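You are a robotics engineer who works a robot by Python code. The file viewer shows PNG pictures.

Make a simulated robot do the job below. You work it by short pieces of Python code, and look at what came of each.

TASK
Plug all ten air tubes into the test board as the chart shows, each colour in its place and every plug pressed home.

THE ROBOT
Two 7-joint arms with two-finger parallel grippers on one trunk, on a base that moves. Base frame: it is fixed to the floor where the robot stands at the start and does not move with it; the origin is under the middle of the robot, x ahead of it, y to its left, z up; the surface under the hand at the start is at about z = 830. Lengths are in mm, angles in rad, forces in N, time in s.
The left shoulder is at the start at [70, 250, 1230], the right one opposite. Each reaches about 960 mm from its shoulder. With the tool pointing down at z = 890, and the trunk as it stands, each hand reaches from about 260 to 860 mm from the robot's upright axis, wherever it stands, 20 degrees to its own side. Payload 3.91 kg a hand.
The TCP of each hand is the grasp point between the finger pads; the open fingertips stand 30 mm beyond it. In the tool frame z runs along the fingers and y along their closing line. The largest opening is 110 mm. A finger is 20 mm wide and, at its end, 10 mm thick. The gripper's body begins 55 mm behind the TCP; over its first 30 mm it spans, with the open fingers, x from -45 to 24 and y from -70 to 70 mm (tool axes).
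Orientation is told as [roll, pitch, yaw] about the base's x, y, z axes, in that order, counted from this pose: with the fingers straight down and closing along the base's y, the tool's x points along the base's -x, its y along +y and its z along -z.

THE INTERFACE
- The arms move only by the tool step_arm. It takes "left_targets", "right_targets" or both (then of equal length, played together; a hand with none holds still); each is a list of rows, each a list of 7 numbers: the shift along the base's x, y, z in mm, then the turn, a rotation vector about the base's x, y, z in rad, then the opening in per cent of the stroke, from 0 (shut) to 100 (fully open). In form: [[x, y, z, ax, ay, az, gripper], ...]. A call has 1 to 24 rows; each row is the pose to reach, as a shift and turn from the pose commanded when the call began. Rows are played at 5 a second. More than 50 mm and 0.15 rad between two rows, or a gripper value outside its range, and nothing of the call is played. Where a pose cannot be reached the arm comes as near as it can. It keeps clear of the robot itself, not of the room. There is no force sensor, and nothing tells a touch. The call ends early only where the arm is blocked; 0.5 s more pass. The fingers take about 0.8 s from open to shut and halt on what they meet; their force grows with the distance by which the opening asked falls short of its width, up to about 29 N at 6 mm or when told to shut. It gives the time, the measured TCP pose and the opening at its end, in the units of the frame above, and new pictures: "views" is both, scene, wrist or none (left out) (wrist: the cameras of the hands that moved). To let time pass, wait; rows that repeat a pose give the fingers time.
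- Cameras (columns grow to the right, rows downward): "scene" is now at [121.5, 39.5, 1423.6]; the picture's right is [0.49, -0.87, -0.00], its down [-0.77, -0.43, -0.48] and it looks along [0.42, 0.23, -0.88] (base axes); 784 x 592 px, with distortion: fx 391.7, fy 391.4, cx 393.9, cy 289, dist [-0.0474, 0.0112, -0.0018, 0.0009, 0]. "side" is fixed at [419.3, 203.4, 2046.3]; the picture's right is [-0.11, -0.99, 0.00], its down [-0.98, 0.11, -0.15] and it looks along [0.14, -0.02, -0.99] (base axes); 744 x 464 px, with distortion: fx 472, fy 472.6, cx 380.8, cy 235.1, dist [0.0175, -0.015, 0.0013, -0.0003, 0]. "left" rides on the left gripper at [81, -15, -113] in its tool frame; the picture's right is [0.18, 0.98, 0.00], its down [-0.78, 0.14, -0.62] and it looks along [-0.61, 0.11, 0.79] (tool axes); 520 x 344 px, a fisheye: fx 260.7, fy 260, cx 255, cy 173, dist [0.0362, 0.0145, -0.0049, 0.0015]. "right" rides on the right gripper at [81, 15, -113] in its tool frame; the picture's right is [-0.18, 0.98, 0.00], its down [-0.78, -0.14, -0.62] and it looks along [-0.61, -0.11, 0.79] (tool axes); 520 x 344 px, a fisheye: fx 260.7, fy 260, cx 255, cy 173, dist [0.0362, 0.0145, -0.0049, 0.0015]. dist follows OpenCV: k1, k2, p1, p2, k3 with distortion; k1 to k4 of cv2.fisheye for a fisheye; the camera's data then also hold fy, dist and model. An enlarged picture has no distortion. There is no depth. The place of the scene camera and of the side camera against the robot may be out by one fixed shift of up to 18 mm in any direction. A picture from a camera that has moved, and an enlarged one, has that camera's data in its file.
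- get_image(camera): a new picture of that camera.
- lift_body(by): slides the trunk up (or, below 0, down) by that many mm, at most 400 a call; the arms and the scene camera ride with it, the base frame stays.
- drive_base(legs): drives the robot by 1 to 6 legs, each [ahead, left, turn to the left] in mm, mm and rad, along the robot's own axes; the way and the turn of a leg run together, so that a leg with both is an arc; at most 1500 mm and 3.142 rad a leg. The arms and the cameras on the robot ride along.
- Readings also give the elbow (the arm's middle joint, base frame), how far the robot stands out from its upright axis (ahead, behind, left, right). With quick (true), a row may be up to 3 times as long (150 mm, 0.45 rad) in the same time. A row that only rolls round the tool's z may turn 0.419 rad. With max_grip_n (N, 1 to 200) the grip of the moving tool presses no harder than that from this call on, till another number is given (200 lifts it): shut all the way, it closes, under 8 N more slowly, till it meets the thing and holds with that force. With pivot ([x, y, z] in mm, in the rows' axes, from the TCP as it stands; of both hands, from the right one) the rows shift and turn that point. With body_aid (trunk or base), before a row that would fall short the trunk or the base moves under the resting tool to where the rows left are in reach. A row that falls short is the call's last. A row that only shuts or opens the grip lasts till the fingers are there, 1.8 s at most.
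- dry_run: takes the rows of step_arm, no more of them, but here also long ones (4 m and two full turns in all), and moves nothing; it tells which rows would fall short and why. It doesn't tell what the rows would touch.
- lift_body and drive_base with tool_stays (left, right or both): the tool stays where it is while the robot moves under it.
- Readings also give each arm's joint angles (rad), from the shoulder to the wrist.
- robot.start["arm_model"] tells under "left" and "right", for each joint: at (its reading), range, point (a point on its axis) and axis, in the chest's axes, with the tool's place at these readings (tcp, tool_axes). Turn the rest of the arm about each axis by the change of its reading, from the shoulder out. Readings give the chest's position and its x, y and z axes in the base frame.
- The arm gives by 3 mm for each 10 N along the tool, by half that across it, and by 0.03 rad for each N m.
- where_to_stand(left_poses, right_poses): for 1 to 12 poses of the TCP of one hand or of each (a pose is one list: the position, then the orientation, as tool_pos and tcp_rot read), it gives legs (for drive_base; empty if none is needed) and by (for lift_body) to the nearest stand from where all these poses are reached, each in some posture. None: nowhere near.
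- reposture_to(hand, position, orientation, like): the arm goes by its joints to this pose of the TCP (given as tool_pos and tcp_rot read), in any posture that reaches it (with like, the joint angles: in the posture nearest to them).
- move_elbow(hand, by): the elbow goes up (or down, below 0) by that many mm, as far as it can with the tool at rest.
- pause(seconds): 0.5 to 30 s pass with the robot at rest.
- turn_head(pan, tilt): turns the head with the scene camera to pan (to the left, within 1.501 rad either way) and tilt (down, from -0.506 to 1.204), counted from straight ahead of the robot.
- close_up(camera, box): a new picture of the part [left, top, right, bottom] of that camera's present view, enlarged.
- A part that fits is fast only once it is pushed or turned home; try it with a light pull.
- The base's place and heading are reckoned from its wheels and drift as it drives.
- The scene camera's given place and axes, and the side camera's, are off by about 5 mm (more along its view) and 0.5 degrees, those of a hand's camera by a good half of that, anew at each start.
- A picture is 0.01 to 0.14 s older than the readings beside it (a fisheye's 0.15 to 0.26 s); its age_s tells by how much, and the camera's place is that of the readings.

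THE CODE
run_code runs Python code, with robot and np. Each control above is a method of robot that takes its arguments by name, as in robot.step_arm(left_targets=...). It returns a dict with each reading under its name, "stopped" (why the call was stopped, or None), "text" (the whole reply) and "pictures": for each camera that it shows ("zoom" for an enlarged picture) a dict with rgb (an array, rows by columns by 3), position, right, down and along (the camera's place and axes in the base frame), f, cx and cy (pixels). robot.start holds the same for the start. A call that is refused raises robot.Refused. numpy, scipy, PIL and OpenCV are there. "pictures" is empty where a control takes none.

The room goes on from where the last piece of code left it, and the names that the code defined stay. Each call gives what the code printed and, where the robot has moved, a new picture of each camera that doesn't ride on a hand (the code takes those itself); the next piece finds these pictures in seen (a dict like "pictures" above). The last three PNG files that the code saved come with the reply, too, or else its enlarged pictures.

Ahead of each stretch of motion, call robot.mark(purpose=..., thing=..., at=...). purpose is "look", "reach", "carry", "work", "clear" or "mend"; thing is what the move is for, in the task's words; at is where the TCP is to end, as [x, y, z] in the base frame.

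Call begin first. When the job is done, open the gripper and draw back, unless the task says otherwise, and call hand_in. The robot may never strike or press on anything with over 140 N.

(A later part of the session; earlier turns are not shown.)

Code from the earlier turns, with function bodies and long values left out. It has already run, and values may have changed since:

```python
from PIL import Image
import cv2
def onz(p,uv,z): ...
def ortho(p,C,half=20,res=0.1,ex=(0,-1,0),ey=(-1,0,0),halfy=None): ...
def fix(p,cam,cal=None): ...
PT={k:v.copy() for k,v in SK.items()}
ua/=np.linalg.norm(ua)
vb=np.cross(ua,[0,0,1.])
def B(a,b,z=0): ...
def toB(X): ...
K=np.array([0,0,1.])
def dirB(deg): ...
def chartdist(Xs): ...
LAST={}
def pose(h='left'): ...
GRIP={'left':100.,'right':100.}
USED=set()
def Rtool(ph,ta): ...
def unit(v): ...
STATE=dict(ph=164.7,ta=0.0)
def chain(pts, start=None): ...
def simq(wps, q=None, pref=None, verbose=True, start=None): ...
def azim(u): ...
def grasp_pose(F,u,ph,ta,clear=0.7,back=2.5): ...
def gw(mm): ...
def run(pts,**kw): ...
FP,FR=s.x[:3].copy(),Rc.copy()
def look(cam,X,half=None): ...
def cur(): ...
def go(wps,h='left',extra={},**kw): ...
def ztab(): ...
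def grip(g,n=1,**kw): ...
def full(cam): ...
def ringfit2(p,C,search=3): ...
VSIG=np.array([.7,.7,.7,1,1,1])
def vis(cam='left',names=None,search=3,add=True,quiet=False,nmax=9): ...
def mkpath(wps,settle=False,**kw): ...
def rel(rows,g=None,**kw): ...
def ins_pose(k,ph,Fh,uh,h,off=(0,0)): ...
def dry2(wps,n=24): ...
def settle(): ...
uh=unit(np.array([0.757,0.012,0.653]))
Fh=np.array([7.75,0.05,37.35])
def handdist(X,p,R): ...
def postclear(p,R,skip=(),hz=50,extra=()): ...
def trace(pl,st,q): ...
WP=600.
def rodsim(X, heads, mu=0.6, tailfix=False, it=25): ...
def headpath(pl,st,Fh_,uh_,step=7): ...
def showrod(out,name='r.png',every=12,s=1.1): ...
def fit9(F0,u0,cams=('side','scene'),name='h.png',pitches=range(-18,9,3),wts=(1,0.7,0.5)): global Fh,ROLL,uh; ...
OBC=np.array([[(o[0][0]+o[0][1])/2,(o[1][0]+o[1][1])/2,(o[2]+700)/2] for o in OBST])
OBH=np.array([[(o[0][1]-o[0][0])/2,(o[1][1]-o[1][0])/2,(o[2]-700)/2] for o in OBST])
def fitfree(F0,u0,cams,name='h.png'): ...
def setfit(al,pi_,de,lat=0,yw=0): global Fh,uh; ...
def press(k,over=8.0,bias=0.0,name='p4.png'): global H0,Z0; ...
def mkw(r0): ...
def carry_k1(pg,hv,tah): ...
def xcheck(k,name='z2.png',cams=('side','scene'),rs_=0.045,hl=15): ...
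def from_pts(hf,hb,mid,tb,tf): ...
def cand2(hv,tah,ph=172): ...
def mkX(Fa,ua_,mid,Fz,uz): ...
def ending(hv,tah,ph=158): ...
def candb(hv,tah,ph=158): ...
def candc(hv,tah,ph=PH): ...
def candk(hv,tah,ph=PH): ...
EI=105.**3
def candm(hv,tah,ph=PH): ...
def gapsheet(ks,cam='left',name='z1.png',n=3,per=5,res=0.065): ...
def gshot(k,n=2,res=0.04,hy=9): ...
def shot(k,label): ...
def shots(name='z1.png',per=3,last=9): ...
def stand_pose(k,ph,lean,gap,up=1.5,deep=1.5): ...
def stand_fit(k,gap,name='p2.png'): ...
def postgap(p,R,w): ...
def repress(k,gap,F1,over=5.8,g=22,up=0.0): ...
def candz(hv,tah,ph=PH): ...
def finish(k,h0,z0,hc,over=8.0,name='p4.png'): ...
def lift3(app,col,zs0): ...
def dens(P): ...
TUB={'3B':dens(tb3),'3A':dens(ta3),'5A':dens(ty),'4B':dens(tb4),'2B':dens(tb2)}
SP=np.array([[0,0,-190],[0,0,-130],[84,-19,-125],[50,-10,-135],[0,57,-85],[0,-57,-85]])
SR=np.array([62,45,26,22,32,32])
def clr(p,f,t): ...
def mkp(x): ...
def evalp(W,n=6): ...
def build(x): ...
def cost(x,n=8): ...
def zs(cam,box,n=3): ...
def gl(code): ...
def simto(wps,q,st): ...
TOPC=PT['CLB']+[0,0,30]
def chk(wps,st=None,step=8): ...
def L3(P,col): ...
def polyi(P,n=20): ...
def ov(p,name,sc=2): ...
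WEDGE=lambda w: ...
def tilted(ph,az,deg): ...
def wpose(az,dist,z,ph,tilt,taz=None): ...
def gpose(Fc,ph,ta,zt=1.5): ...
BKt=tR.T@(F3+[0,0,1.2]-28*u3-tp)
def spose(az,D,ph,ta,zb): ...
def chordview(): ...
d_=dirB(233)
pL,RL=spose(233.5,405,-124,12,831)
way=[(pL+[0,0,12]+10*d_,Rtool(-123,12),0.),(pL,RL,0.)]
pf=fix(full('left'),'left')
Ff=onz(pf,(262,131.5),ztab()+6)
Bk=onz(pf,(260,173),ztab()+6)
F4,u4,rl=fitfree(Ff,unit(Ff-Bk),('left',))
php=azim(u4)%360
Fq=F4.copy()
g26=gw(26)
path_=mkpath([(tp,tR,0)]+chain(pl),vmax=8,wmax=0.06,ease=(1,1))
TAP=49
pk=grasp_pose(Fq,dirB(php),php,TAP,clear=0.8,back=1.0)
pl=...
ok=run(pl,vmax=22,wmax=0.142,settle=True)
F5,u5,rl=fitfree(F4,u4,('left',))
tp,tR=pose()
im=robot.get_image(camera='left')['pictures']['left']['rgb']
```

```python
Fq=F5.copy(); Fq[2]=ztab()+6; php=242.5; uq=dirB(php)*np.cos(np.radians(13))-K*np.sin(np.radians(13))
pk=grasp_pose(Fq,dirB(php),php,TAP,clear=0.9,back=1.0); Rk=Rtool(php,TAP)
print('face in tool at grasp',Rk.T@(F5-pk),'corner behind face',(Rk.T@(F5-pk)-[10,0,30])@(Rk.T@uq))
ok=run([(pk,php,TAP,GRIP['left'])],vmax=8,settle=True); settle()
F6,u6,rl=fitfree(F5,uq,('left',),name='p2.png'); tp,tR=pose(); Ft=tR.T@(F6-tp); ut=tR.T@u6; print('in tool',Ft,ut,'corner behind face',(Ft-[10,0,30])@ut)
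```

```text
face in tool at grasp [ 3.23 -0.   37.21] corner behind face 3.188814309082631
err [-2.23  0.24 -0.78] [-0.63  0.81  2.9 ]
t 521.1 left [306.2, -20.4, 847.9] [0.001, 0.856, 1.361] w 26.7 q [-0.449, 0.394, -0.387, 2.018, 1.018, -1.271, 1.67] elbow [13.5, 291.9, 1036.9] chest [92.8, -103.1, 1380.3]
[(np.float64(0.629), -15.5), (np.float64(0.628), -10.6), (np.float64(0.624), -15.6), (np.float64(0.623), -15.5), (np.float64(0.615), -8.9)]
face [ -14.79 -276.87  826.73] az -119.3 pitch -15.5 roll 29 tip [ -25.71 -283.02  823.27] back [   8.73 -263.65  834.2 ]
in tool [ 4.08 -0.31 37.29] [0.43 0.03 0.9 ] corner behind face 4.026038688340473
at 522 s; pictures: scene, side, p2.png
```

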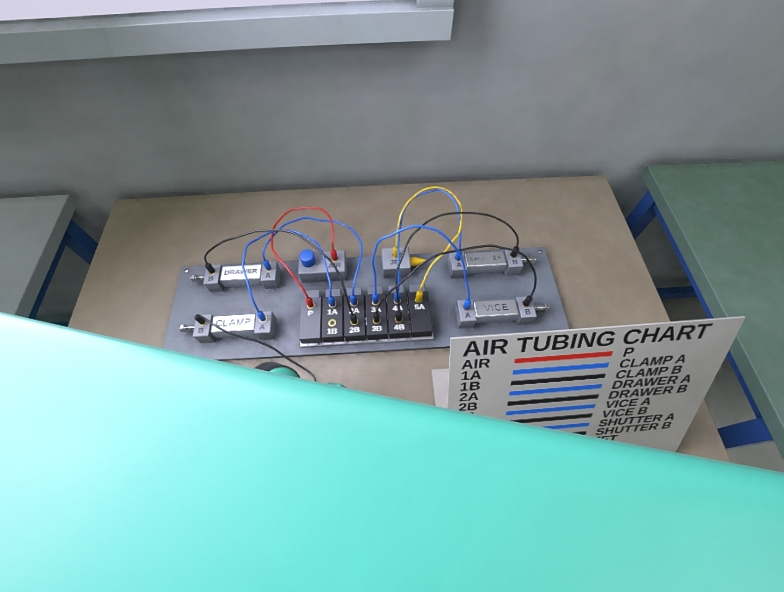

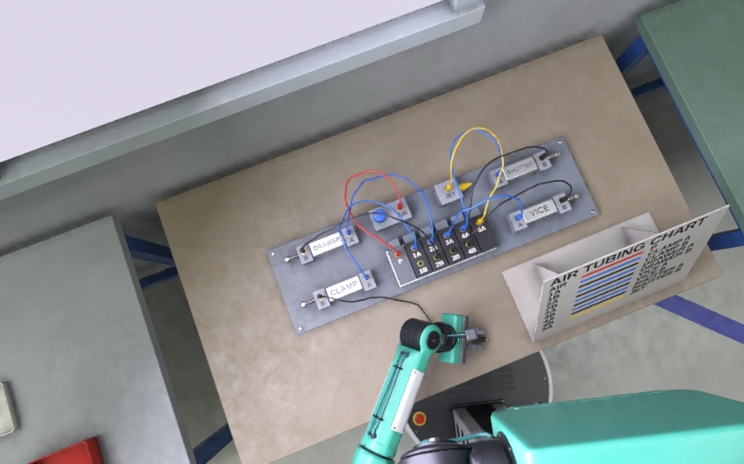

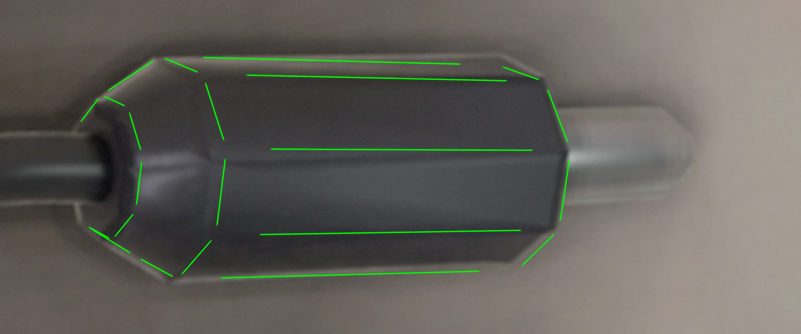

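```python
grip(0); print(LAST['left_gripper_width'])
F0h=np.array([4.0,0,37.2]); u0h=np.array([np.sin(np.radians(28)),0,np.cos(np.radians(28))])
x_=fit9(F0h,u0h,cams=('side',),pitches=range(-9,10,3),wts=(1,0.7))
print(Fh,uh,np.degrees(np.arctan2(uh[0],uh[2])))
```

```text
t 522.2 left [307.1, -20.3, 847.8] [0.003, 0.856, 1.363] w 11.7 q [-0.449, 0.394, -0.387, 2.019, 1.018, -1.272, 1.674] elbow [14.4, 295.0, 1035.2] chest [92.9, -103.1, 1380.3]
11.7
-9 along -0.5 roll 18 hand 0.434 depth 0.5 [0.5] total 0.786
-6 along -0.5 roll 25 hand 0.448 depth 1.0 [0.5] total 0.798
-3 along -0.0 roll 27 hand 0.466 depth 0.0 [0.51] total 0.823
0 along 0.2 roll 28 hand 0.462 depth 0.0 [0.53] total 0.829
3 along 0.3 roll 18 hand 0.484 depth -1.5 [0.52] total 0.831
6 along 0.7 roll 18 hand 0.457 depth -0.5 [0.49] total 0.798
9 along 1.6 roll 35 hand 0.440 depth 0.5 [0.43] total 0.741
[(np.float64(0.842), 3.1, -1.1), (np.float64(0.837), -2.3, -0.2), (np.float64(0.833), -0.9, 0.1)]
along 0.25 pitch 3.1 roll 18 lat -0.47 yaw 0.7 depth -1.14 corner behind face 3.7
[ 3.95 -0.4  36.85] [0.42 0.01 0.91] 24.94144744667683
at 522 s; pictures: scene, side, h.png
```

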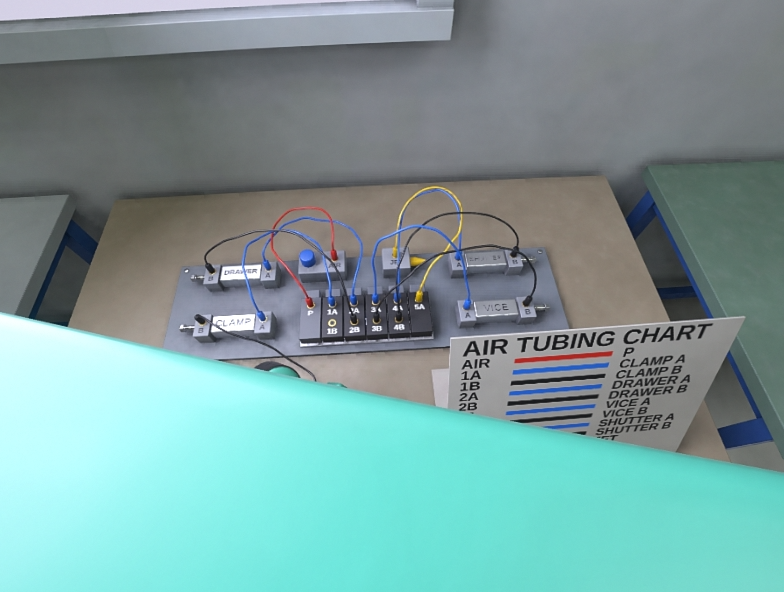

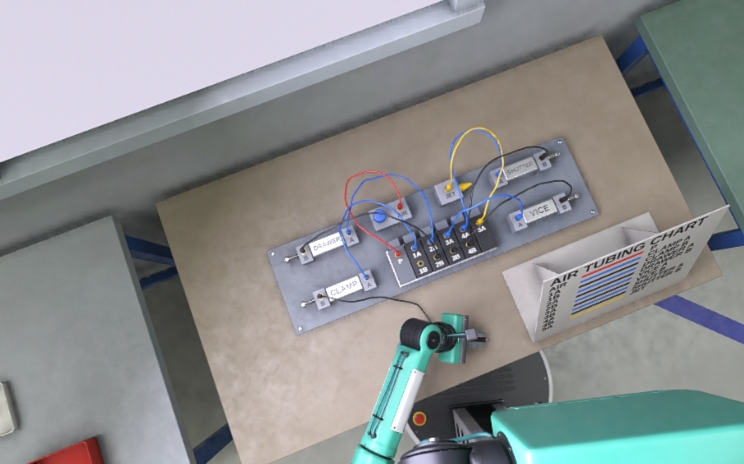

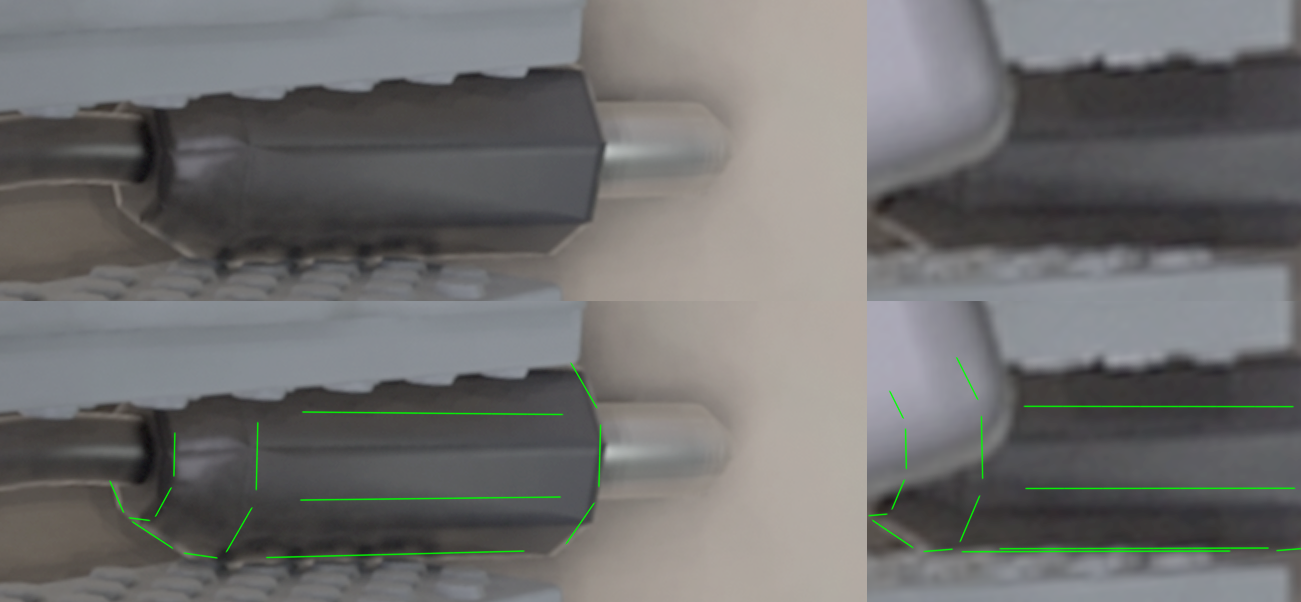

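```python
print(EI,WP,[(tuple(np.round(c)),tuple(np.round(h))) for c,h in zip(OBC,OBH)])
uh=np.array([np.sin(np.radians(26)),0,np.cos(np.radians(26))]); Fh=np.array([3.95,-0.2,37.0])
tp,tR=pose(); ps=fix(full('side'),'side')
for px,z_ in (((345,300),870),((375,297),845),((400,298),830),((420,307),830),((430,320),835)): print(np.round(toB(onz(ps,px,z_))))
Fw=tp+tR@Fh; uw=tR@uh; cb=toB(PT['CLB']+28*K)
X0=from_pts(toB(Fw),toB(Fw-28*uw),[[55,-235,835],[95,-175,828],[130,-135,828],[190,-100,835],[260,-70,865],[310,-38,897]],cb,cb-28*unit([-0.6,-0.4,0.7]))
st=(tp,php,TAP,0)
def carry(ph,mid):
    hv,tah=ins_pose('1B',ph,Fh,uh,24); return mid+[(hv+[0,0,14]-22*vb,ph,tah+3,0),(hv,ph,tah,0)]
def hand_tube(out,pl):
    path=mkpath([(st[0],Rtool(st[1],st[2]),0)]+chain(pl,start=st),vmax=7,wmax=0.04,ease=(1,1)); r=[]
    for X,(p,R,_) in zip(out,path):
        Xw=np.array([B(*x) for x in dens(X[3:-1])]); r.append(handdist(Xw,p,R).min(1))
    return np.array(r)
cands={'a':carry(178,[(tp+[0,0,35]+5*ua+8*vb,238,40,0),(B(45,-185,935),212,5,0),(B(62,-115,945),186,-18,0)]),
       'b':carry(170,[(tp+[0,0,35]+5*ua+8*vb,236,40,0),(B(20,-190,935),200,0,0),(B(40,-115,945),176,-20,0)])}
for nm,pl in cands.items():
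    hp=headpath(pl,st,Fh,uh); out=rodsim(X0,[hp[0]]*6+hp,tailfix=True)[6:]; print(nm,np.round(out[-1][1::2]).astype(int).tolist()); print('hand-tube',np.round(hand_tube(out,pl).min(0)))
    showrod(out,name='r%s.png'%nm,every=8)
```

```text
1157625.0 600.0 [((np.float64(0.0), np.float64(-16.0), np.float64(782.0)), (np.float64(132.0), np.float64(58.0), np.float64(82.0))), ((np.float64(265.0), np.float64(-27.0), np.float64(784.0)), (np.float64(77.0), np.float64(25.0), np.float64(84.0))), ((np.float64(361.0), np.float64(-28.0), np.float64(848.0)), (np.float64(20.0), np.float64(6.0), np.float64(6.0))), ((np.float64(265.0), np.float64(93.0), np.float64(784.0)), (np.float64(77.0), np.float64(25.0), np.float64(84.0))), ((np.float64(361.0), np.float64(92.0), np.float64(848.0)), (np.float64(20.0), np.float64(6.0), np.float64(6.0))), ((np.float64(85.0), np.float64(104.0), np.float64(785.0)), (np.float64(49.0), np.float64(30.0), np.float64(85.0))), ((np.float64(115.0), np.float64(108.0), np.float64(795.0)), (np.float64(17.0), np.float64(17.0), np.float64(95.0))), ((np.float64(-72.0), np.float64(104.0), np.float64(785.0)), (np.float64(28.0), np.float64(30.0), np.float64(85.0))), ((np.float64(204.0), np.float64(-26.0), np.float64(830.0)), (np.float64(7.0), np.float64(7.0), np.float64(100.0))), ((np.float64(22.0), np.float64(0.0), np.float64(815.0)), (np.float64(8.0), np.float64(8.0), np.float64(115.0)))]
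[273. -57. 870.]
[202. -77. 845.]
[ 144. -102.  830.]
[ 105. -142.  830.]
[  95. -180.  835.]
length 418.72220149054067
a [[66, -42, 917], [71, -25, 950], [86, 10, 953], [103, 34, 927], [120, 36, 892], [138, 18, 862], [158, -12, 846], [183, -42, 848], [212, -62, 865], [244, -65, 888], [278, -55, 906], [312, -35, 905], [343, -15, 875]]
hand-tube [ 32.  26.  22.  18. 124. 103.  72.]
tail face [343. -15. 875.] dir 56 back z 894
b [[66, -42, 917], [70, -25, 950], [83, 11, 954], [100, 35, 928], [116, 37, 893], [134, 18, 863], [155, -12, 849], [180, -42, 852], [210, -61, 869], [243, -64, 890], [278, -54, 906], [312, -35, 905], [343, -15, 875]]
hand-tube [ 32.  26.  22.  18. 124. 103.  72.]
tail face [343. -15. 875.] dir 56 back z 894
at 522 s; pictures: ra.png, rb.png
```

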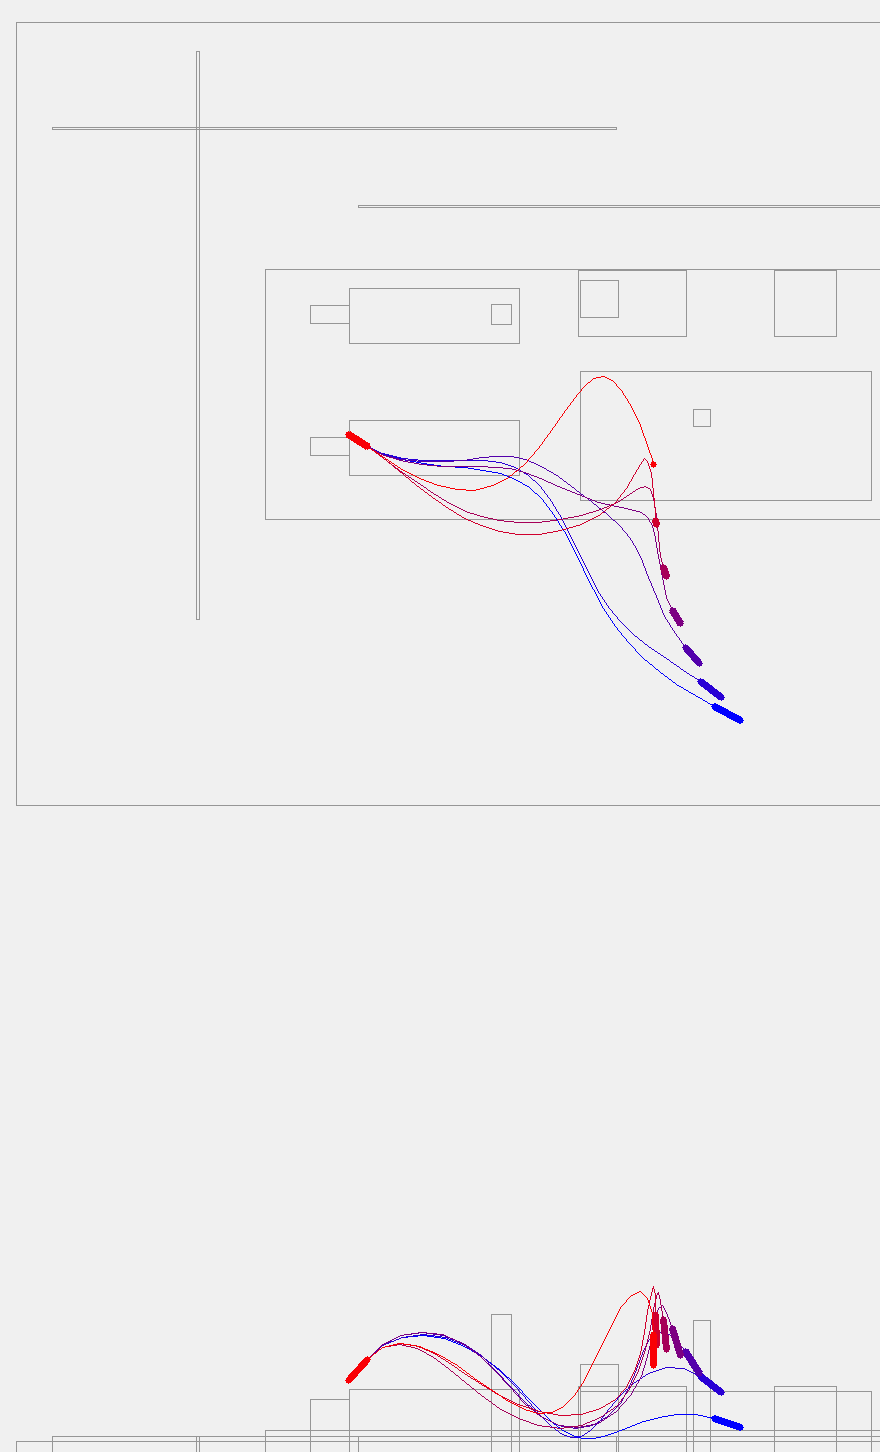

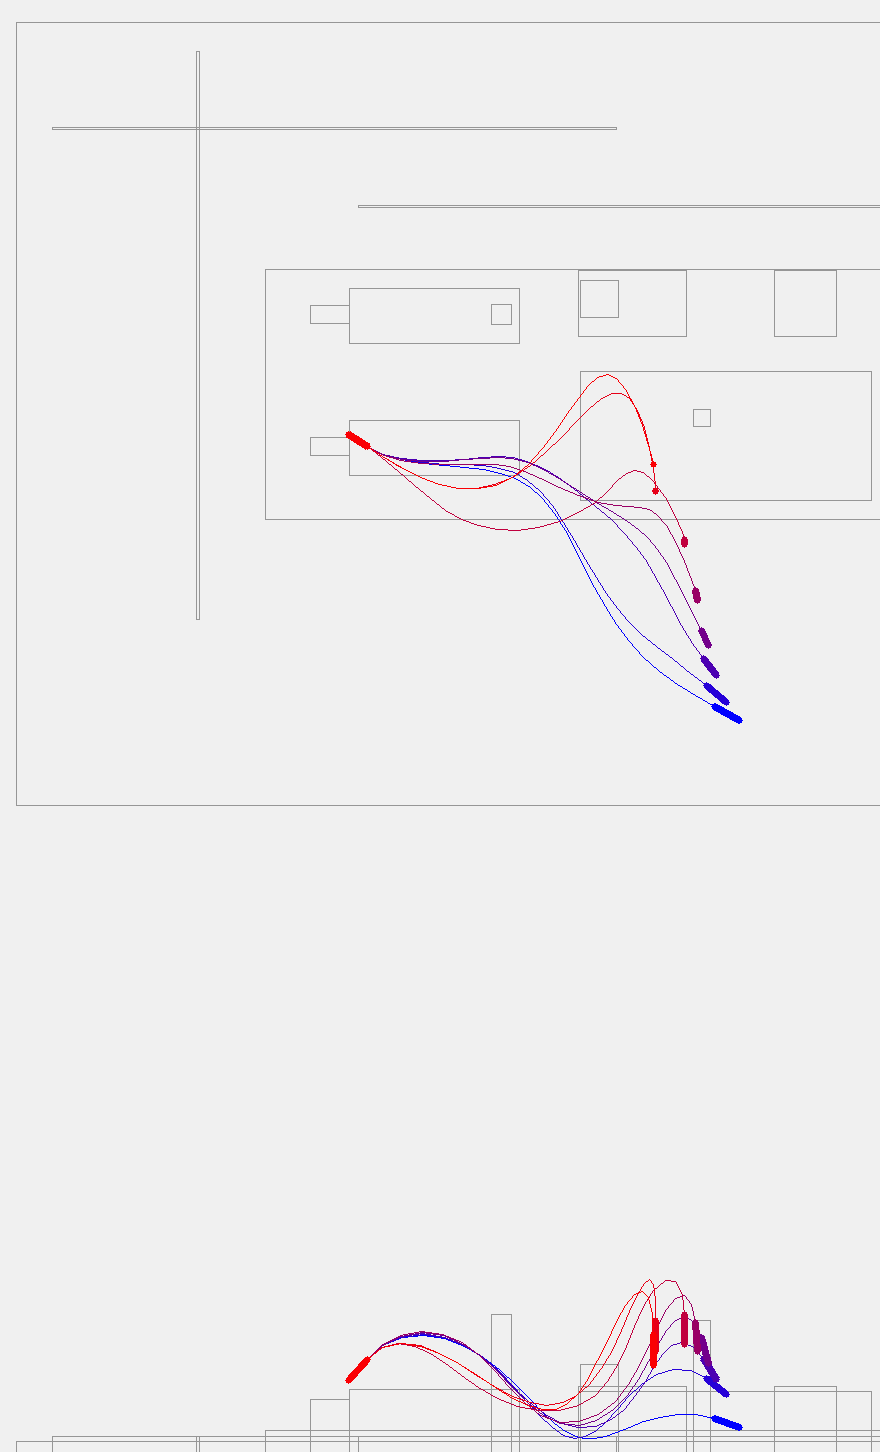

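```python
PHI=178; hv,tah=ins_pose('1B',PHI,Fh,uh,24); print(toB(hv),tah)
pl=[(tp+[0,0,35]+5*ua+8*vb,238,40,0),(B(45,-190,935),212,5,0),(B(66,-112,944),182,tah+3,0)]
q=trace(pl+[(hv,PHI,tah,0)],st,np.array(LAST['left_joint angles'])); d_=dry2(chain(pl+[(hv,PHI,tah,0)])); print(d_)
Rh=Rtool(PHI,tah); print({k:round(float(handdist(v,hv-[0,0,24],Rh).min()-2)) for k,v in TUB.items()}); USED.discard('1B'); print(postclear(hv-[0,0,24],Rh),postgap(hv-[0,0,24],Rh,22))
if 'every row' in d_:
    robot.mark(purpose='carry',thing='black plug back to 1B',at=list(map(float,hv)))
    ok=run(pl,vmax=20,wmax=0.13,settle=True); settle()
    im=robot.get_image(camera='left')['pictures']['left']['rgb']; Image.fromarray(im).resize((1040,688),Image.LANCZOS).save('p1.png')
    Image.fromarray(zs('scene',[180,240,400,400])['rgb']).save('z1.png'); Image.fromarray(zs('side',[300,210,480,350])['rgb']).save('z2.png')
```

```text
[ 66.65 -54.66 923.54] -26.0
[  18. -254.  883.] 238 40 q [-0.39  0.43 -0.44  2.15  0.87 -1.42  1.82] margin 0.37 j4 worst 0 elbow [ 396. -438. 1034.] wrist [ 121. -189. 1028.]
[  45. -190.  935.] 212 5 q [ 0.09  0.59 -0.89  2.29  0.54 -1.81  1.93] margin 0.20 j6 worst 0 elbow [ 405. -265. 1045.] wrist [  54. -176. 1124.]
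[  66. -112.  944.] 182 -23 q [ 0.43  0.77 -1.31  2.31  0.21 -1.68  1.65] margin 0.20 j4 worst 0 elbow [ 433. -168. 1111.] wrist [  63. -186. 1119.]
[ 67. -55. 924.] 178 -26 q [ 0.49  0.8  -1.3   2.18  0.22 -1.51  1.55] margin 0.23 j4 worst 0 elbow [ 438. -154. 1126.] wrist [  70. -138. 1094.]
every row is in reach
{'3B': 51, '3A': 67, '5A': 140, '4B': 75, '2B': 18}
[(16, '2B', 2), (26, '1A', 2), (32, 'P', 2)] (15.7, '2B')
err [ 0.88 -1.94 -0.3 ] [-1.9   3.   -0.81]
t 525.7 left [438.8, 68.8, 943.7] [-0.001, -0.398, 0.301] w 11.7 q [0.169, 0.682, -1.019, 2.316, 0.096, -1.717, 1.426] elbow [225.9, 387.3, 1064.7] chest [93.6, -104.2, 1380.8]
at 526 s; pictures: scene, side, p1.png, z1.png, z2.png
```

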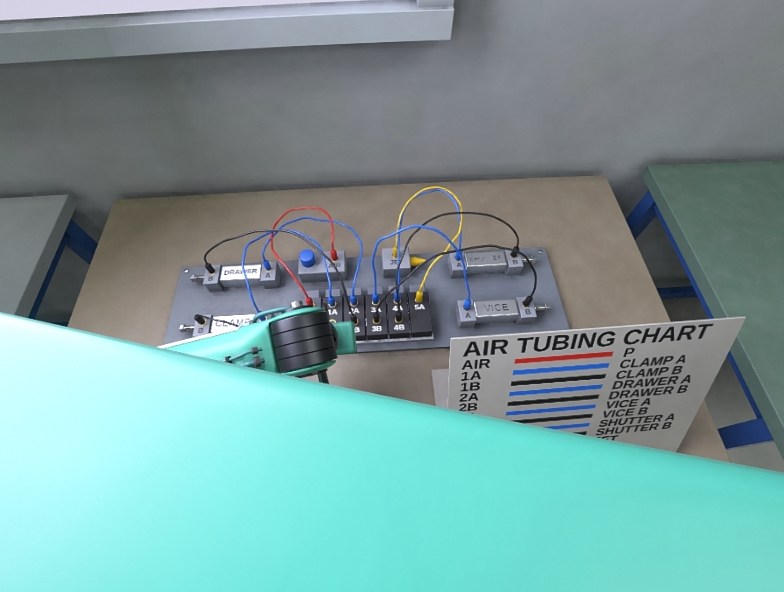

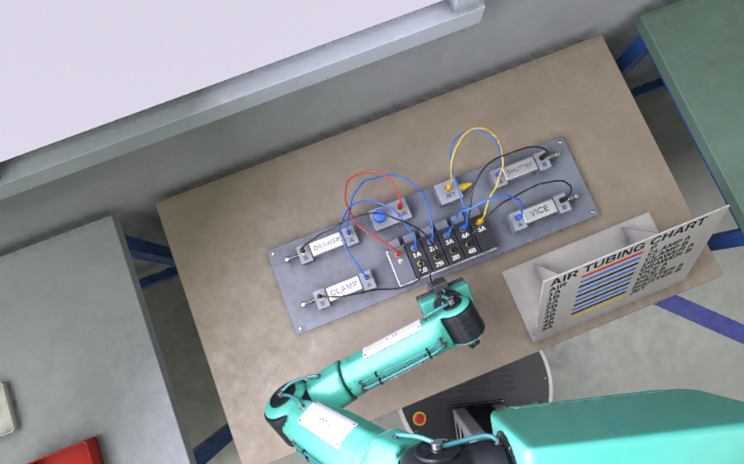

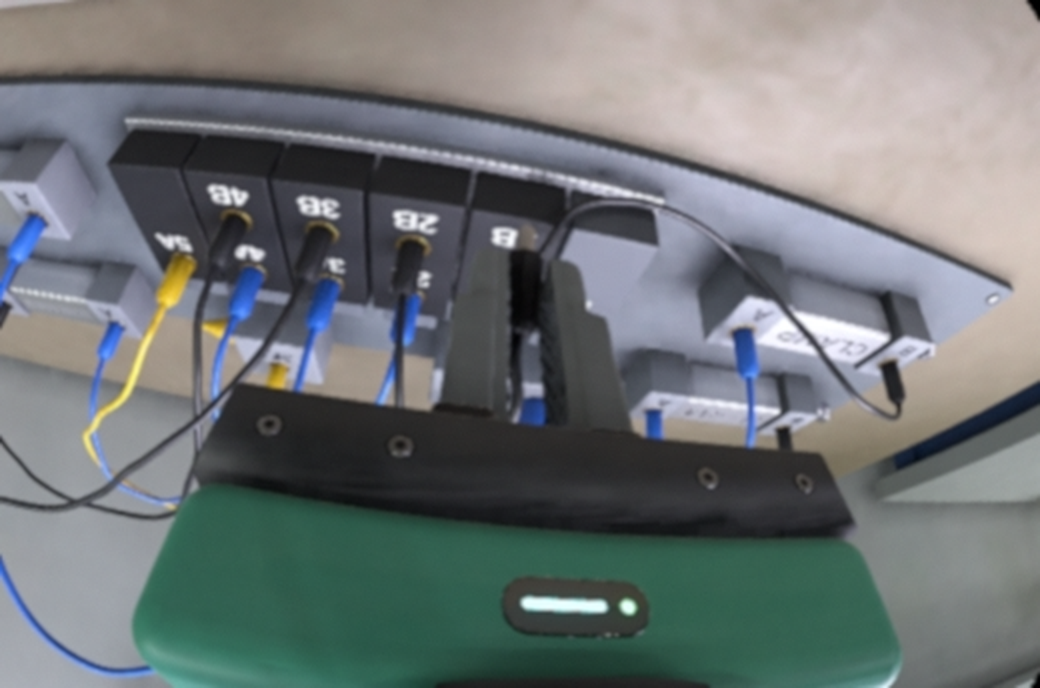

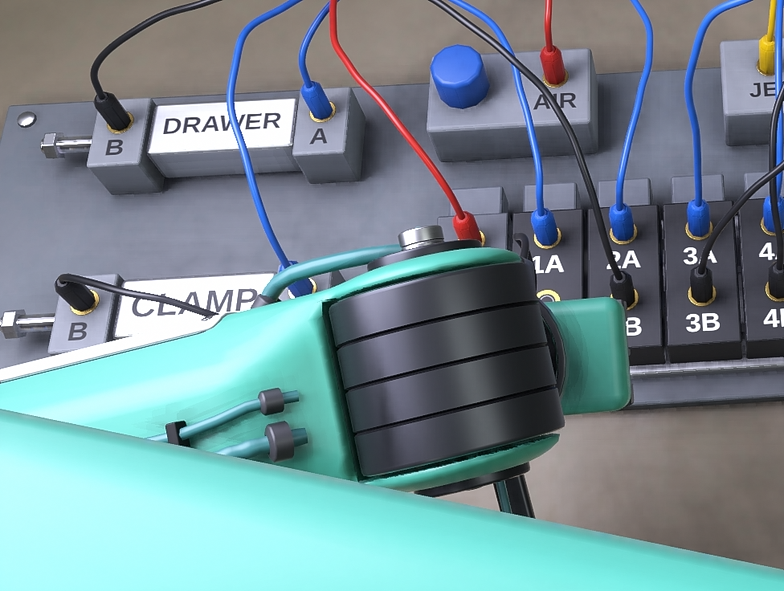

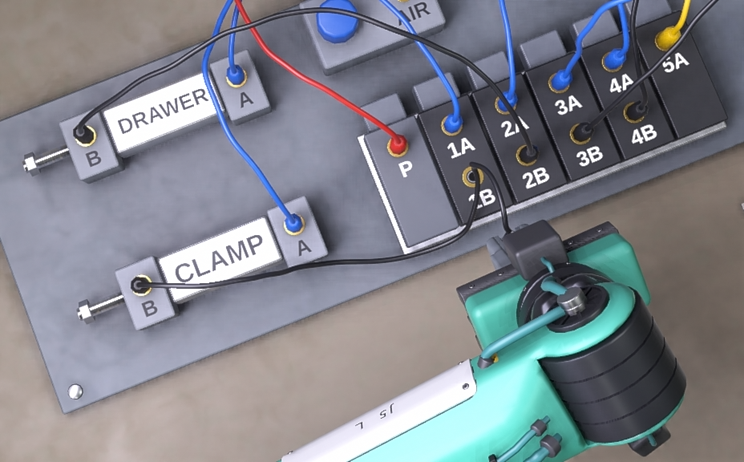

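```python
Zs2=zs('side',[385,245,455,305],n=4); Image.fromarray((np.clip(Zs2['rgb']/255.,0,1)**0.6*255).astype(np.uint8)).resize((Zs2['rgb'].shape[1]*2,Zs2['rgb'].shape[0]*2),Image.LANCZOS).save('z1.png'); print(Zs2['rgb'].shape)
Zl2=zs('left',[225,80,385,215],n=4); Image.fromarray((np.clip(Zl2['rgb']/255.,0,1)**0.5*255).astype(np.uint8)).resize((Zl2['rgb'].shape[1]*2,Zl2['rgb'].shape[0]*2),Image.LANCZOS).save('z2.png'); print(Zl2['rgb'].shape)
Zc2=zs('scene',[300,290,360,335],n=4); Image.fromarray((np.clip(Zc2['rgb']/255.,0,1)**0.6*255).astype(np.uint8)).save('z3.png'); print(Zc2['rgb'].shape)
for ph in (178,190,200,210,220):
    h_,t_=ins_pose('1B',ph,Fh,uh,0); R=Rtool(ph,t_); print(ph,{k:round(float(handdist(v,h_,R).min()-2)) for k,v in TUB.items()},postclear(h_,R),postgap(h_,R,20))
```

```text
(462, 744, 3)
(520, 520, 3)
(591, 784, 3)
178 {'3B': 51, '3A': 67, '5A': 140, '4B': 75, '2B': 18} [(16, '2B', 2), (26, '1A', 2), (32, 'P', 2)] (16.6, '2B')
190 {'3B': 44, '3A': 53, '5A': 132, '4B': 67, '2B': 12} [(12, '2B', 3), (25, '1A', 2), (31, '2A', 2)] (13.9, '2B')
200 {'3B': 37, '3A': 43, '5A': 126, '4B': 62, '2B': 8} [(9, '2B', 3), (24, '1A', 2), (31, '2A', 2)] (10.7, '2B')
210 {'3B': 28, '3A': 35, '5A': 115, '4B': 54, '2B': 5} [(5, '2B', 3), (21, '1A', 2), (28, '3B', 0)] (6.9, '2B')
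220 {'3B': 18, '3A': 30, '5A': 107, '4B': 45, '2B': 2} [(0, '2B', 3), (17, '1A', 2), (22, '3B', 0)] (4.9, '2B')
at 526 s; pictures: z1.png, z2.png, z3.png
```

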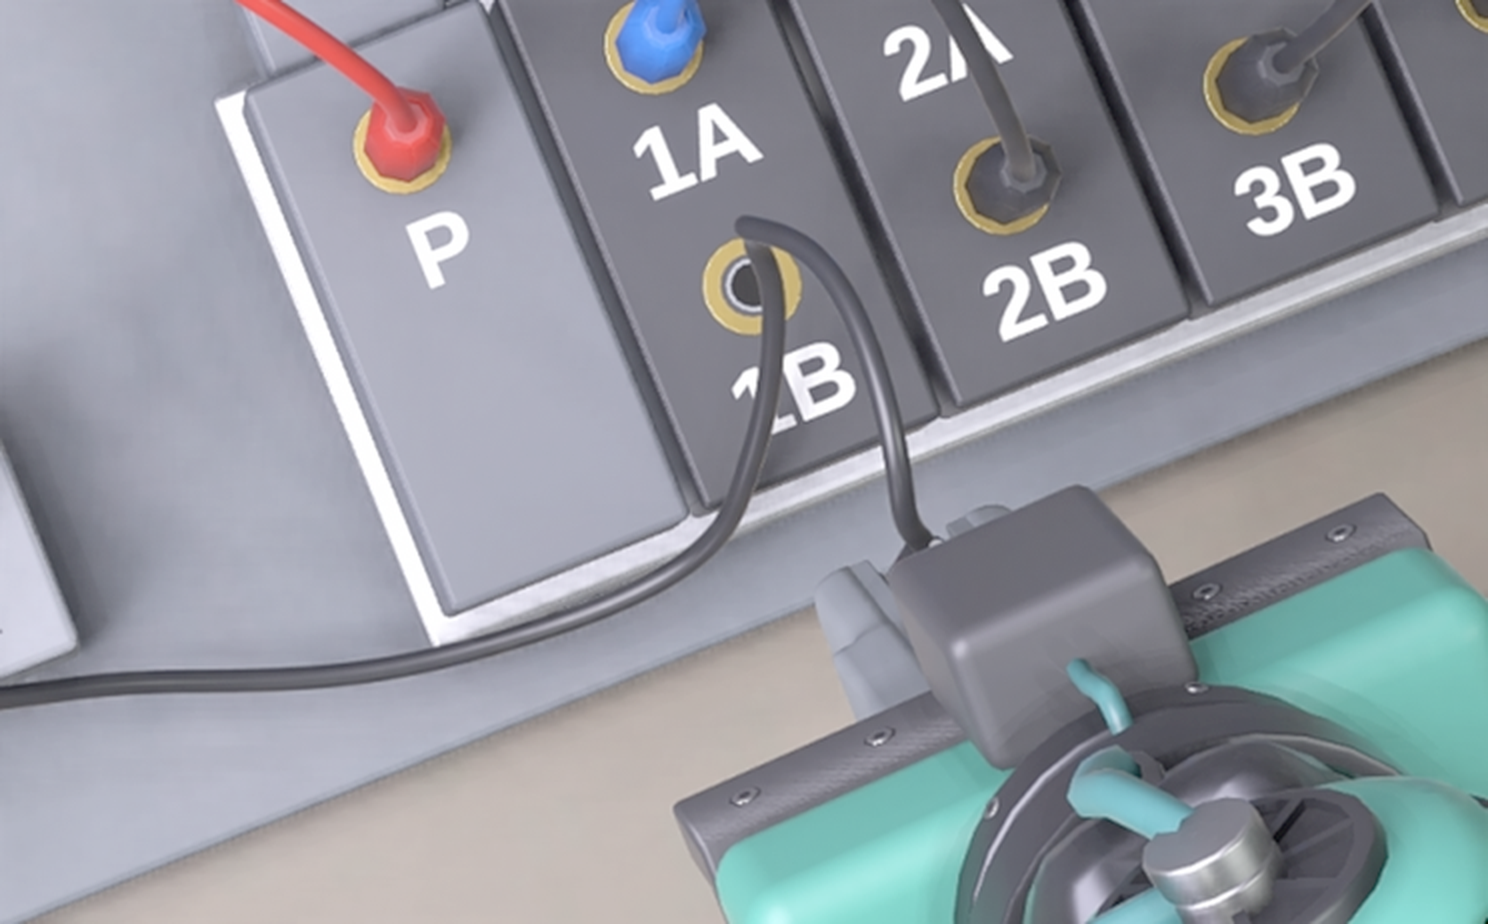

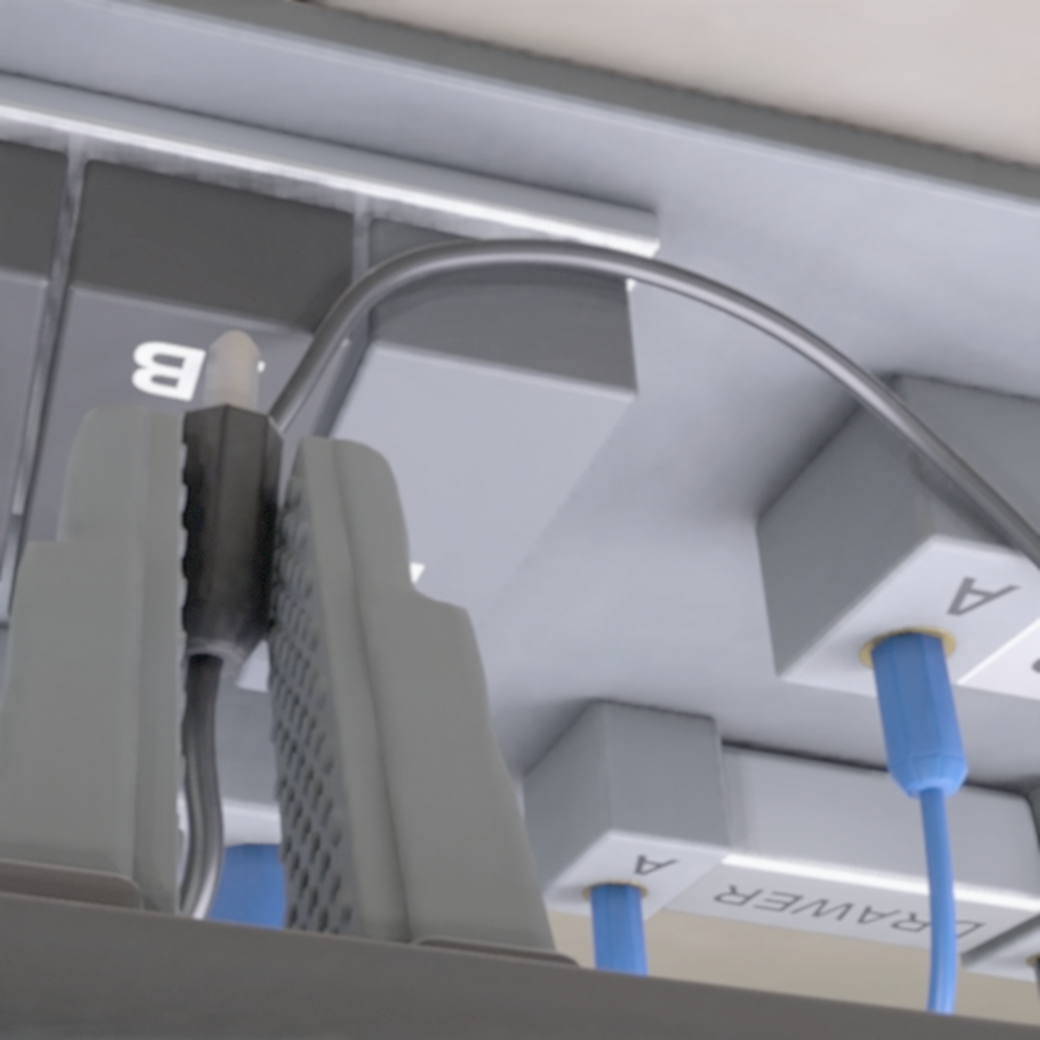

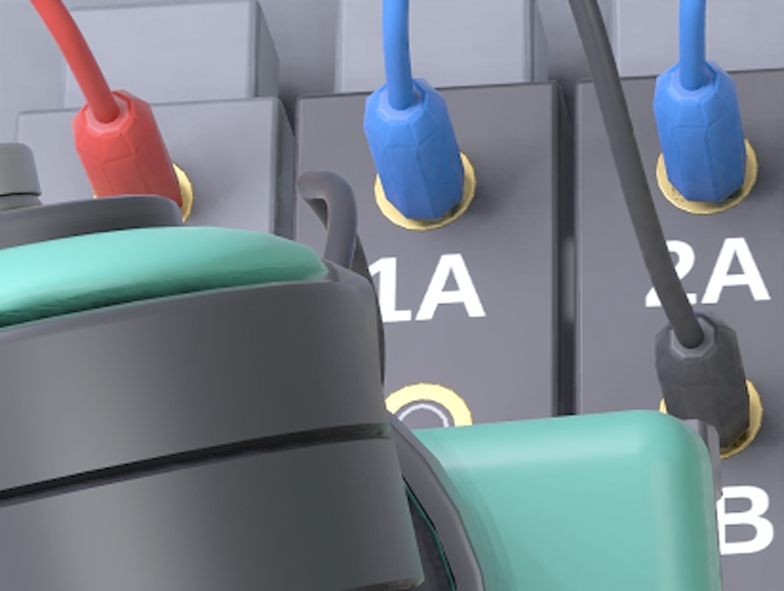

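```python
PHI=195; hv,tah=ins_pose('1B',PHI,Fh,uh,24); tp,tR=pose(); print(toB(hv))
pl=[(B(80,-92,978),191,tah+2,0),(hv+[0,0,46]+8*ua-2*vb,PHI,tah,0),(hv+[0,0,20]+2*ua,PHI,tah,0)]
q=trace(pl+[(hv,PHI,tah,0)],(tp,182,STATE['ta'],0),np.array(LAST['left_joint angles'])); d_=dry2(chain(pl+[(hv,PHI,tah,0)])); print(d_)
for p,f_,t_,_ in pl: R=Rtool(f_,t_); print({k:round(float(handdist(v,p,R).min()-2)) for k,v in TUB.items()})
if 'every row' in d_:
    ok=run(pl,vmax=14,wmax=0.1,settle=True); settle()
    im=robot.get_image(camera='left')['pictures']['left']['rgb']; Image.fromarray(im).resize((1040,688),Image.LANCZOS).save('p1.png')
    Image.fromarray(zs('scene',[250,250,380,360])['rgb']).save('z1.png'); Zs2=zs('side',[365,225,455,300],n=3); Image.fromarray((np.clip(Zs2['rgb']/255.,0,1)**0.6*255).astype(np.uint8)).resize((1116,693),Image.LANCZOS).save('z2.png')
```

```text
[ 62.93 -54.29 923.54]
[ 80. -92. 978.] 191 -24 q [ 0.2   0.68 -0.94  2.35  0.14 -1.84  1.52] margin 0.16 j4 worst 0 elbow [ 422. -226. 1071.] wrist [  65. -168. 1152.]
[ 71. -56. 970.] 195 -26 q [ 0.26  0.64 -0.94  2.25  0.14 -1.83  1.54] margin 0.17 j6 worst 0 elbow [ 405. -210. 1067.] wrist [  49. -137. 1140.]
[ 65. -54. 944.] 195 -26 q [ 0.25  0.63 -0.97  2.19  0.11 -1.77  1.56] margin 0.21 j6 worst 0 elbow [ 402. -213. 1064.] wrist [  43. -135. 1114.]
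[ 63. -54. 924.] 195 -26 q [ 0.24  0.63 -0.99  2.15  0.09 -1.72  1.57] margin 0.26 j6 worst 0 elbow [ 401. -216. 1062.] wrist [  41. -135. 1094.]
every row is in reach
{'3B': 103, '3A': 100, '5A': 193, '4B': 128, '2B': 52}
{'3B': 83, '3A': 62, '5A': 166, '4B': 96, '2B': 25}
{'3B': 65, '3A': 52, '5A': 148, '4B': 80, '2B': 19}
err [-0.27  0.6   0.86] [ 4.72 -0.98 -5.56]
t 528.6 left [493.6, 85.5, 944.4] [0.004, -0.457, 0.521] w 11.7 q [0.216, 0.616, -0.937, 2.204, 0.077, -1.782, 1.52] elbow [241.9, 366.6, 1056.4] chest [93.9, -104.2, 1381.1]
at 529 s; pictures: scene, side, p1.png, z1.png, z2.png
```

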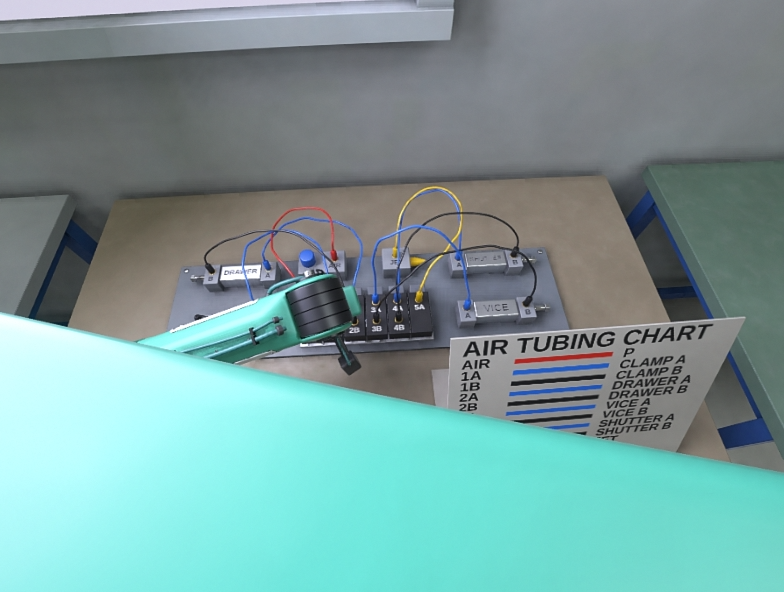

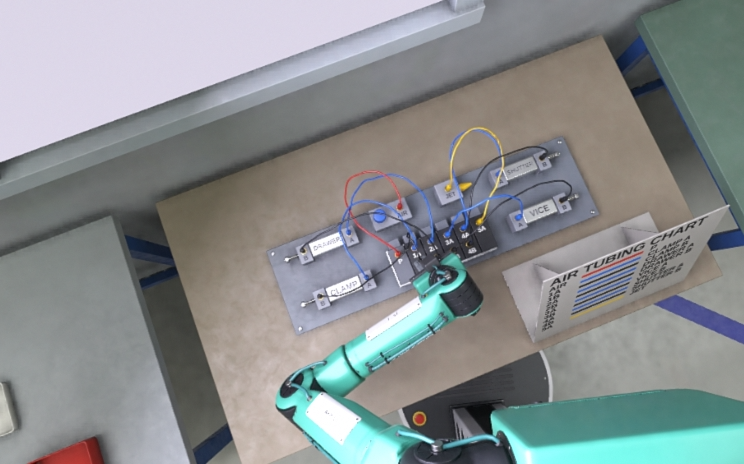

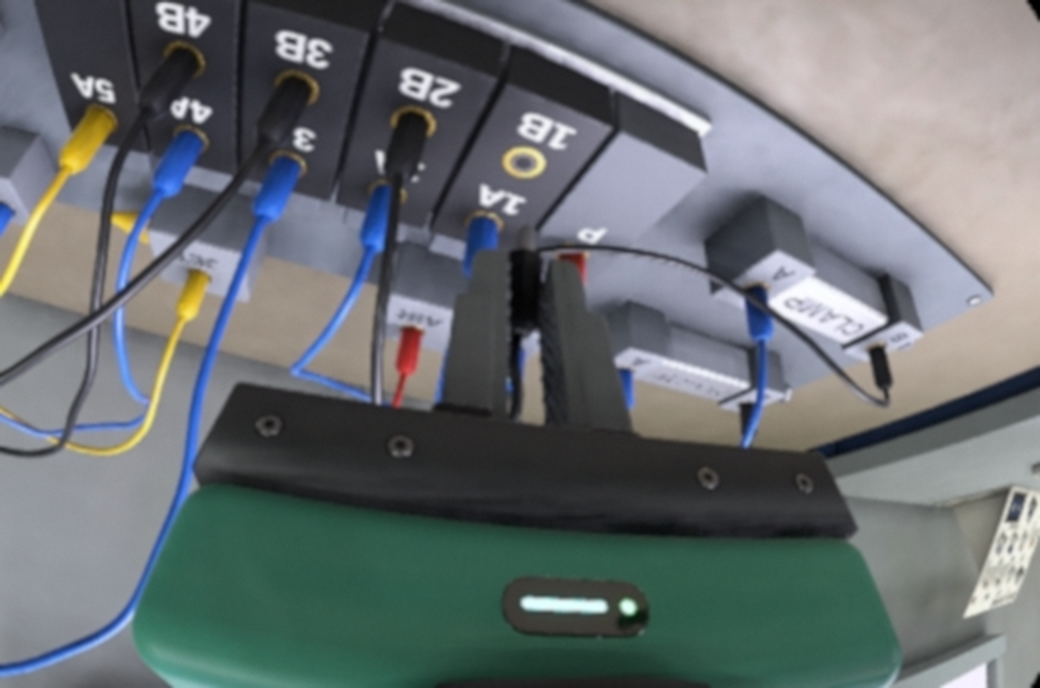

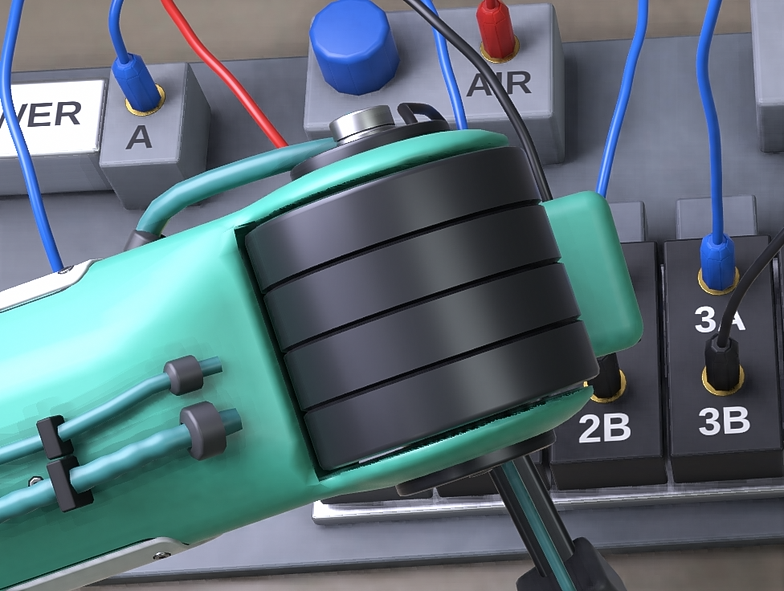

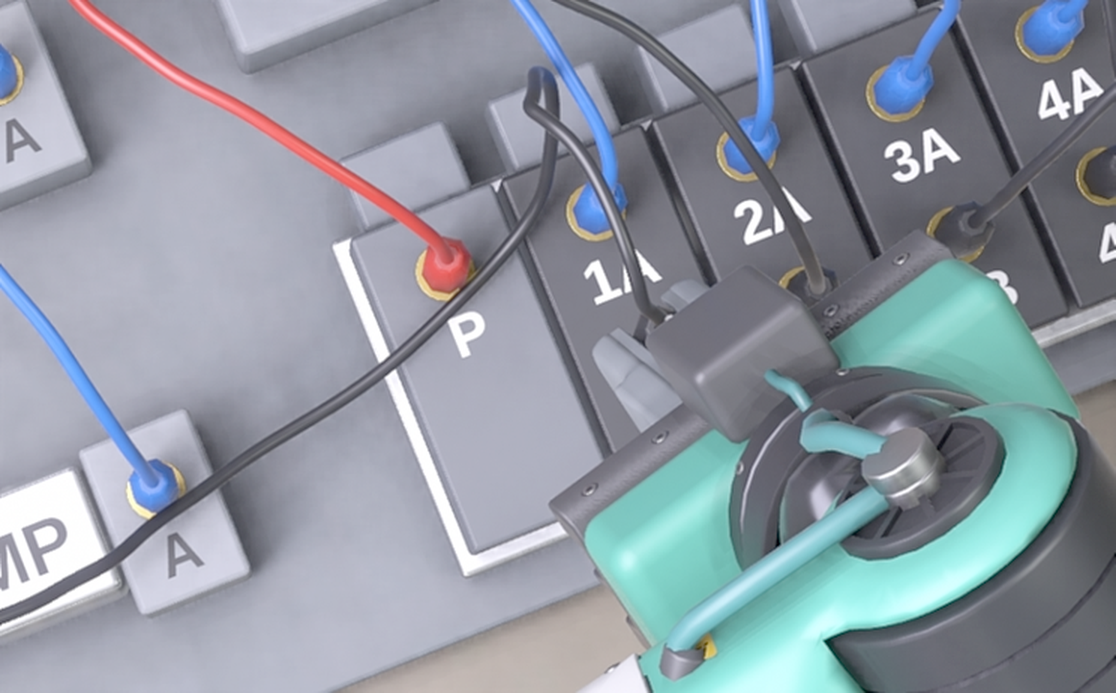

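```python
print(VSIG)
pf=vis(add=False)
ims=[]; t=np.linspace(0,2*np.pi,49)[:,None]; cc=np.cos(t)*ua+np.sin(t)*vb
for k in ['1B','2B','3B','4B','5A','3A','4A','1A']:
    pz=look('left',PT[k],43)
    if pz is None: continue
    X,s=ringfit2(pz,PT[k],search=3); print(k,np.round(toB(X)-toB(PT[k]),2),'%.2f'%s)
    im=ortho(pz,PT[k],12,0.07,-ua,-vb,halfy=12); im=(np.clip(im/255.,0,1)**0.6*255).astype(np.uint8).copy()
    for x in 7.8*cc: cv2.circle(im,(int(round((x@-ua+12)/0.07)),int(round((x@-vb+12)/0.07))),1,(255,0,255),-1)
    cv2.putText(im,k,(4,18),0,0.6,(255,255,0),1); ims.append(im)
while len(ims)%4: ims.append(np.zeros_like(ims[0]))
Image.fromarray(np.vstack([np.hstack(ims[i:i+4]) for i in range(0,len(ims),4)])).save('z1.png')
```

```text
[0.7 0.7 0.7 1.  1.  1. ]
left rings ['1B'] rms 0.03 visual-reading [-0.41  0.23  0.4 ] [ 0.18 -0.93  0.11]
1B [-0.01  0.   -0.  ] 0.83
2B [-0.09 -0.13 -0.12] 0.30
3B [-0.17 -0.13 -0.07] 0.31
4B [-0.22 -0.16 -0.02] 0.25
5A [-0.14 -0.12 -0.02] 0.31
3A [-0.11 -0.1  -0.09] 0.34
4A [-0.14 -0.11 -0.05] 0.31
1A [ 0.08 -0.15 -0.15] 0.32
at 529 s; pictures: z1.png
```

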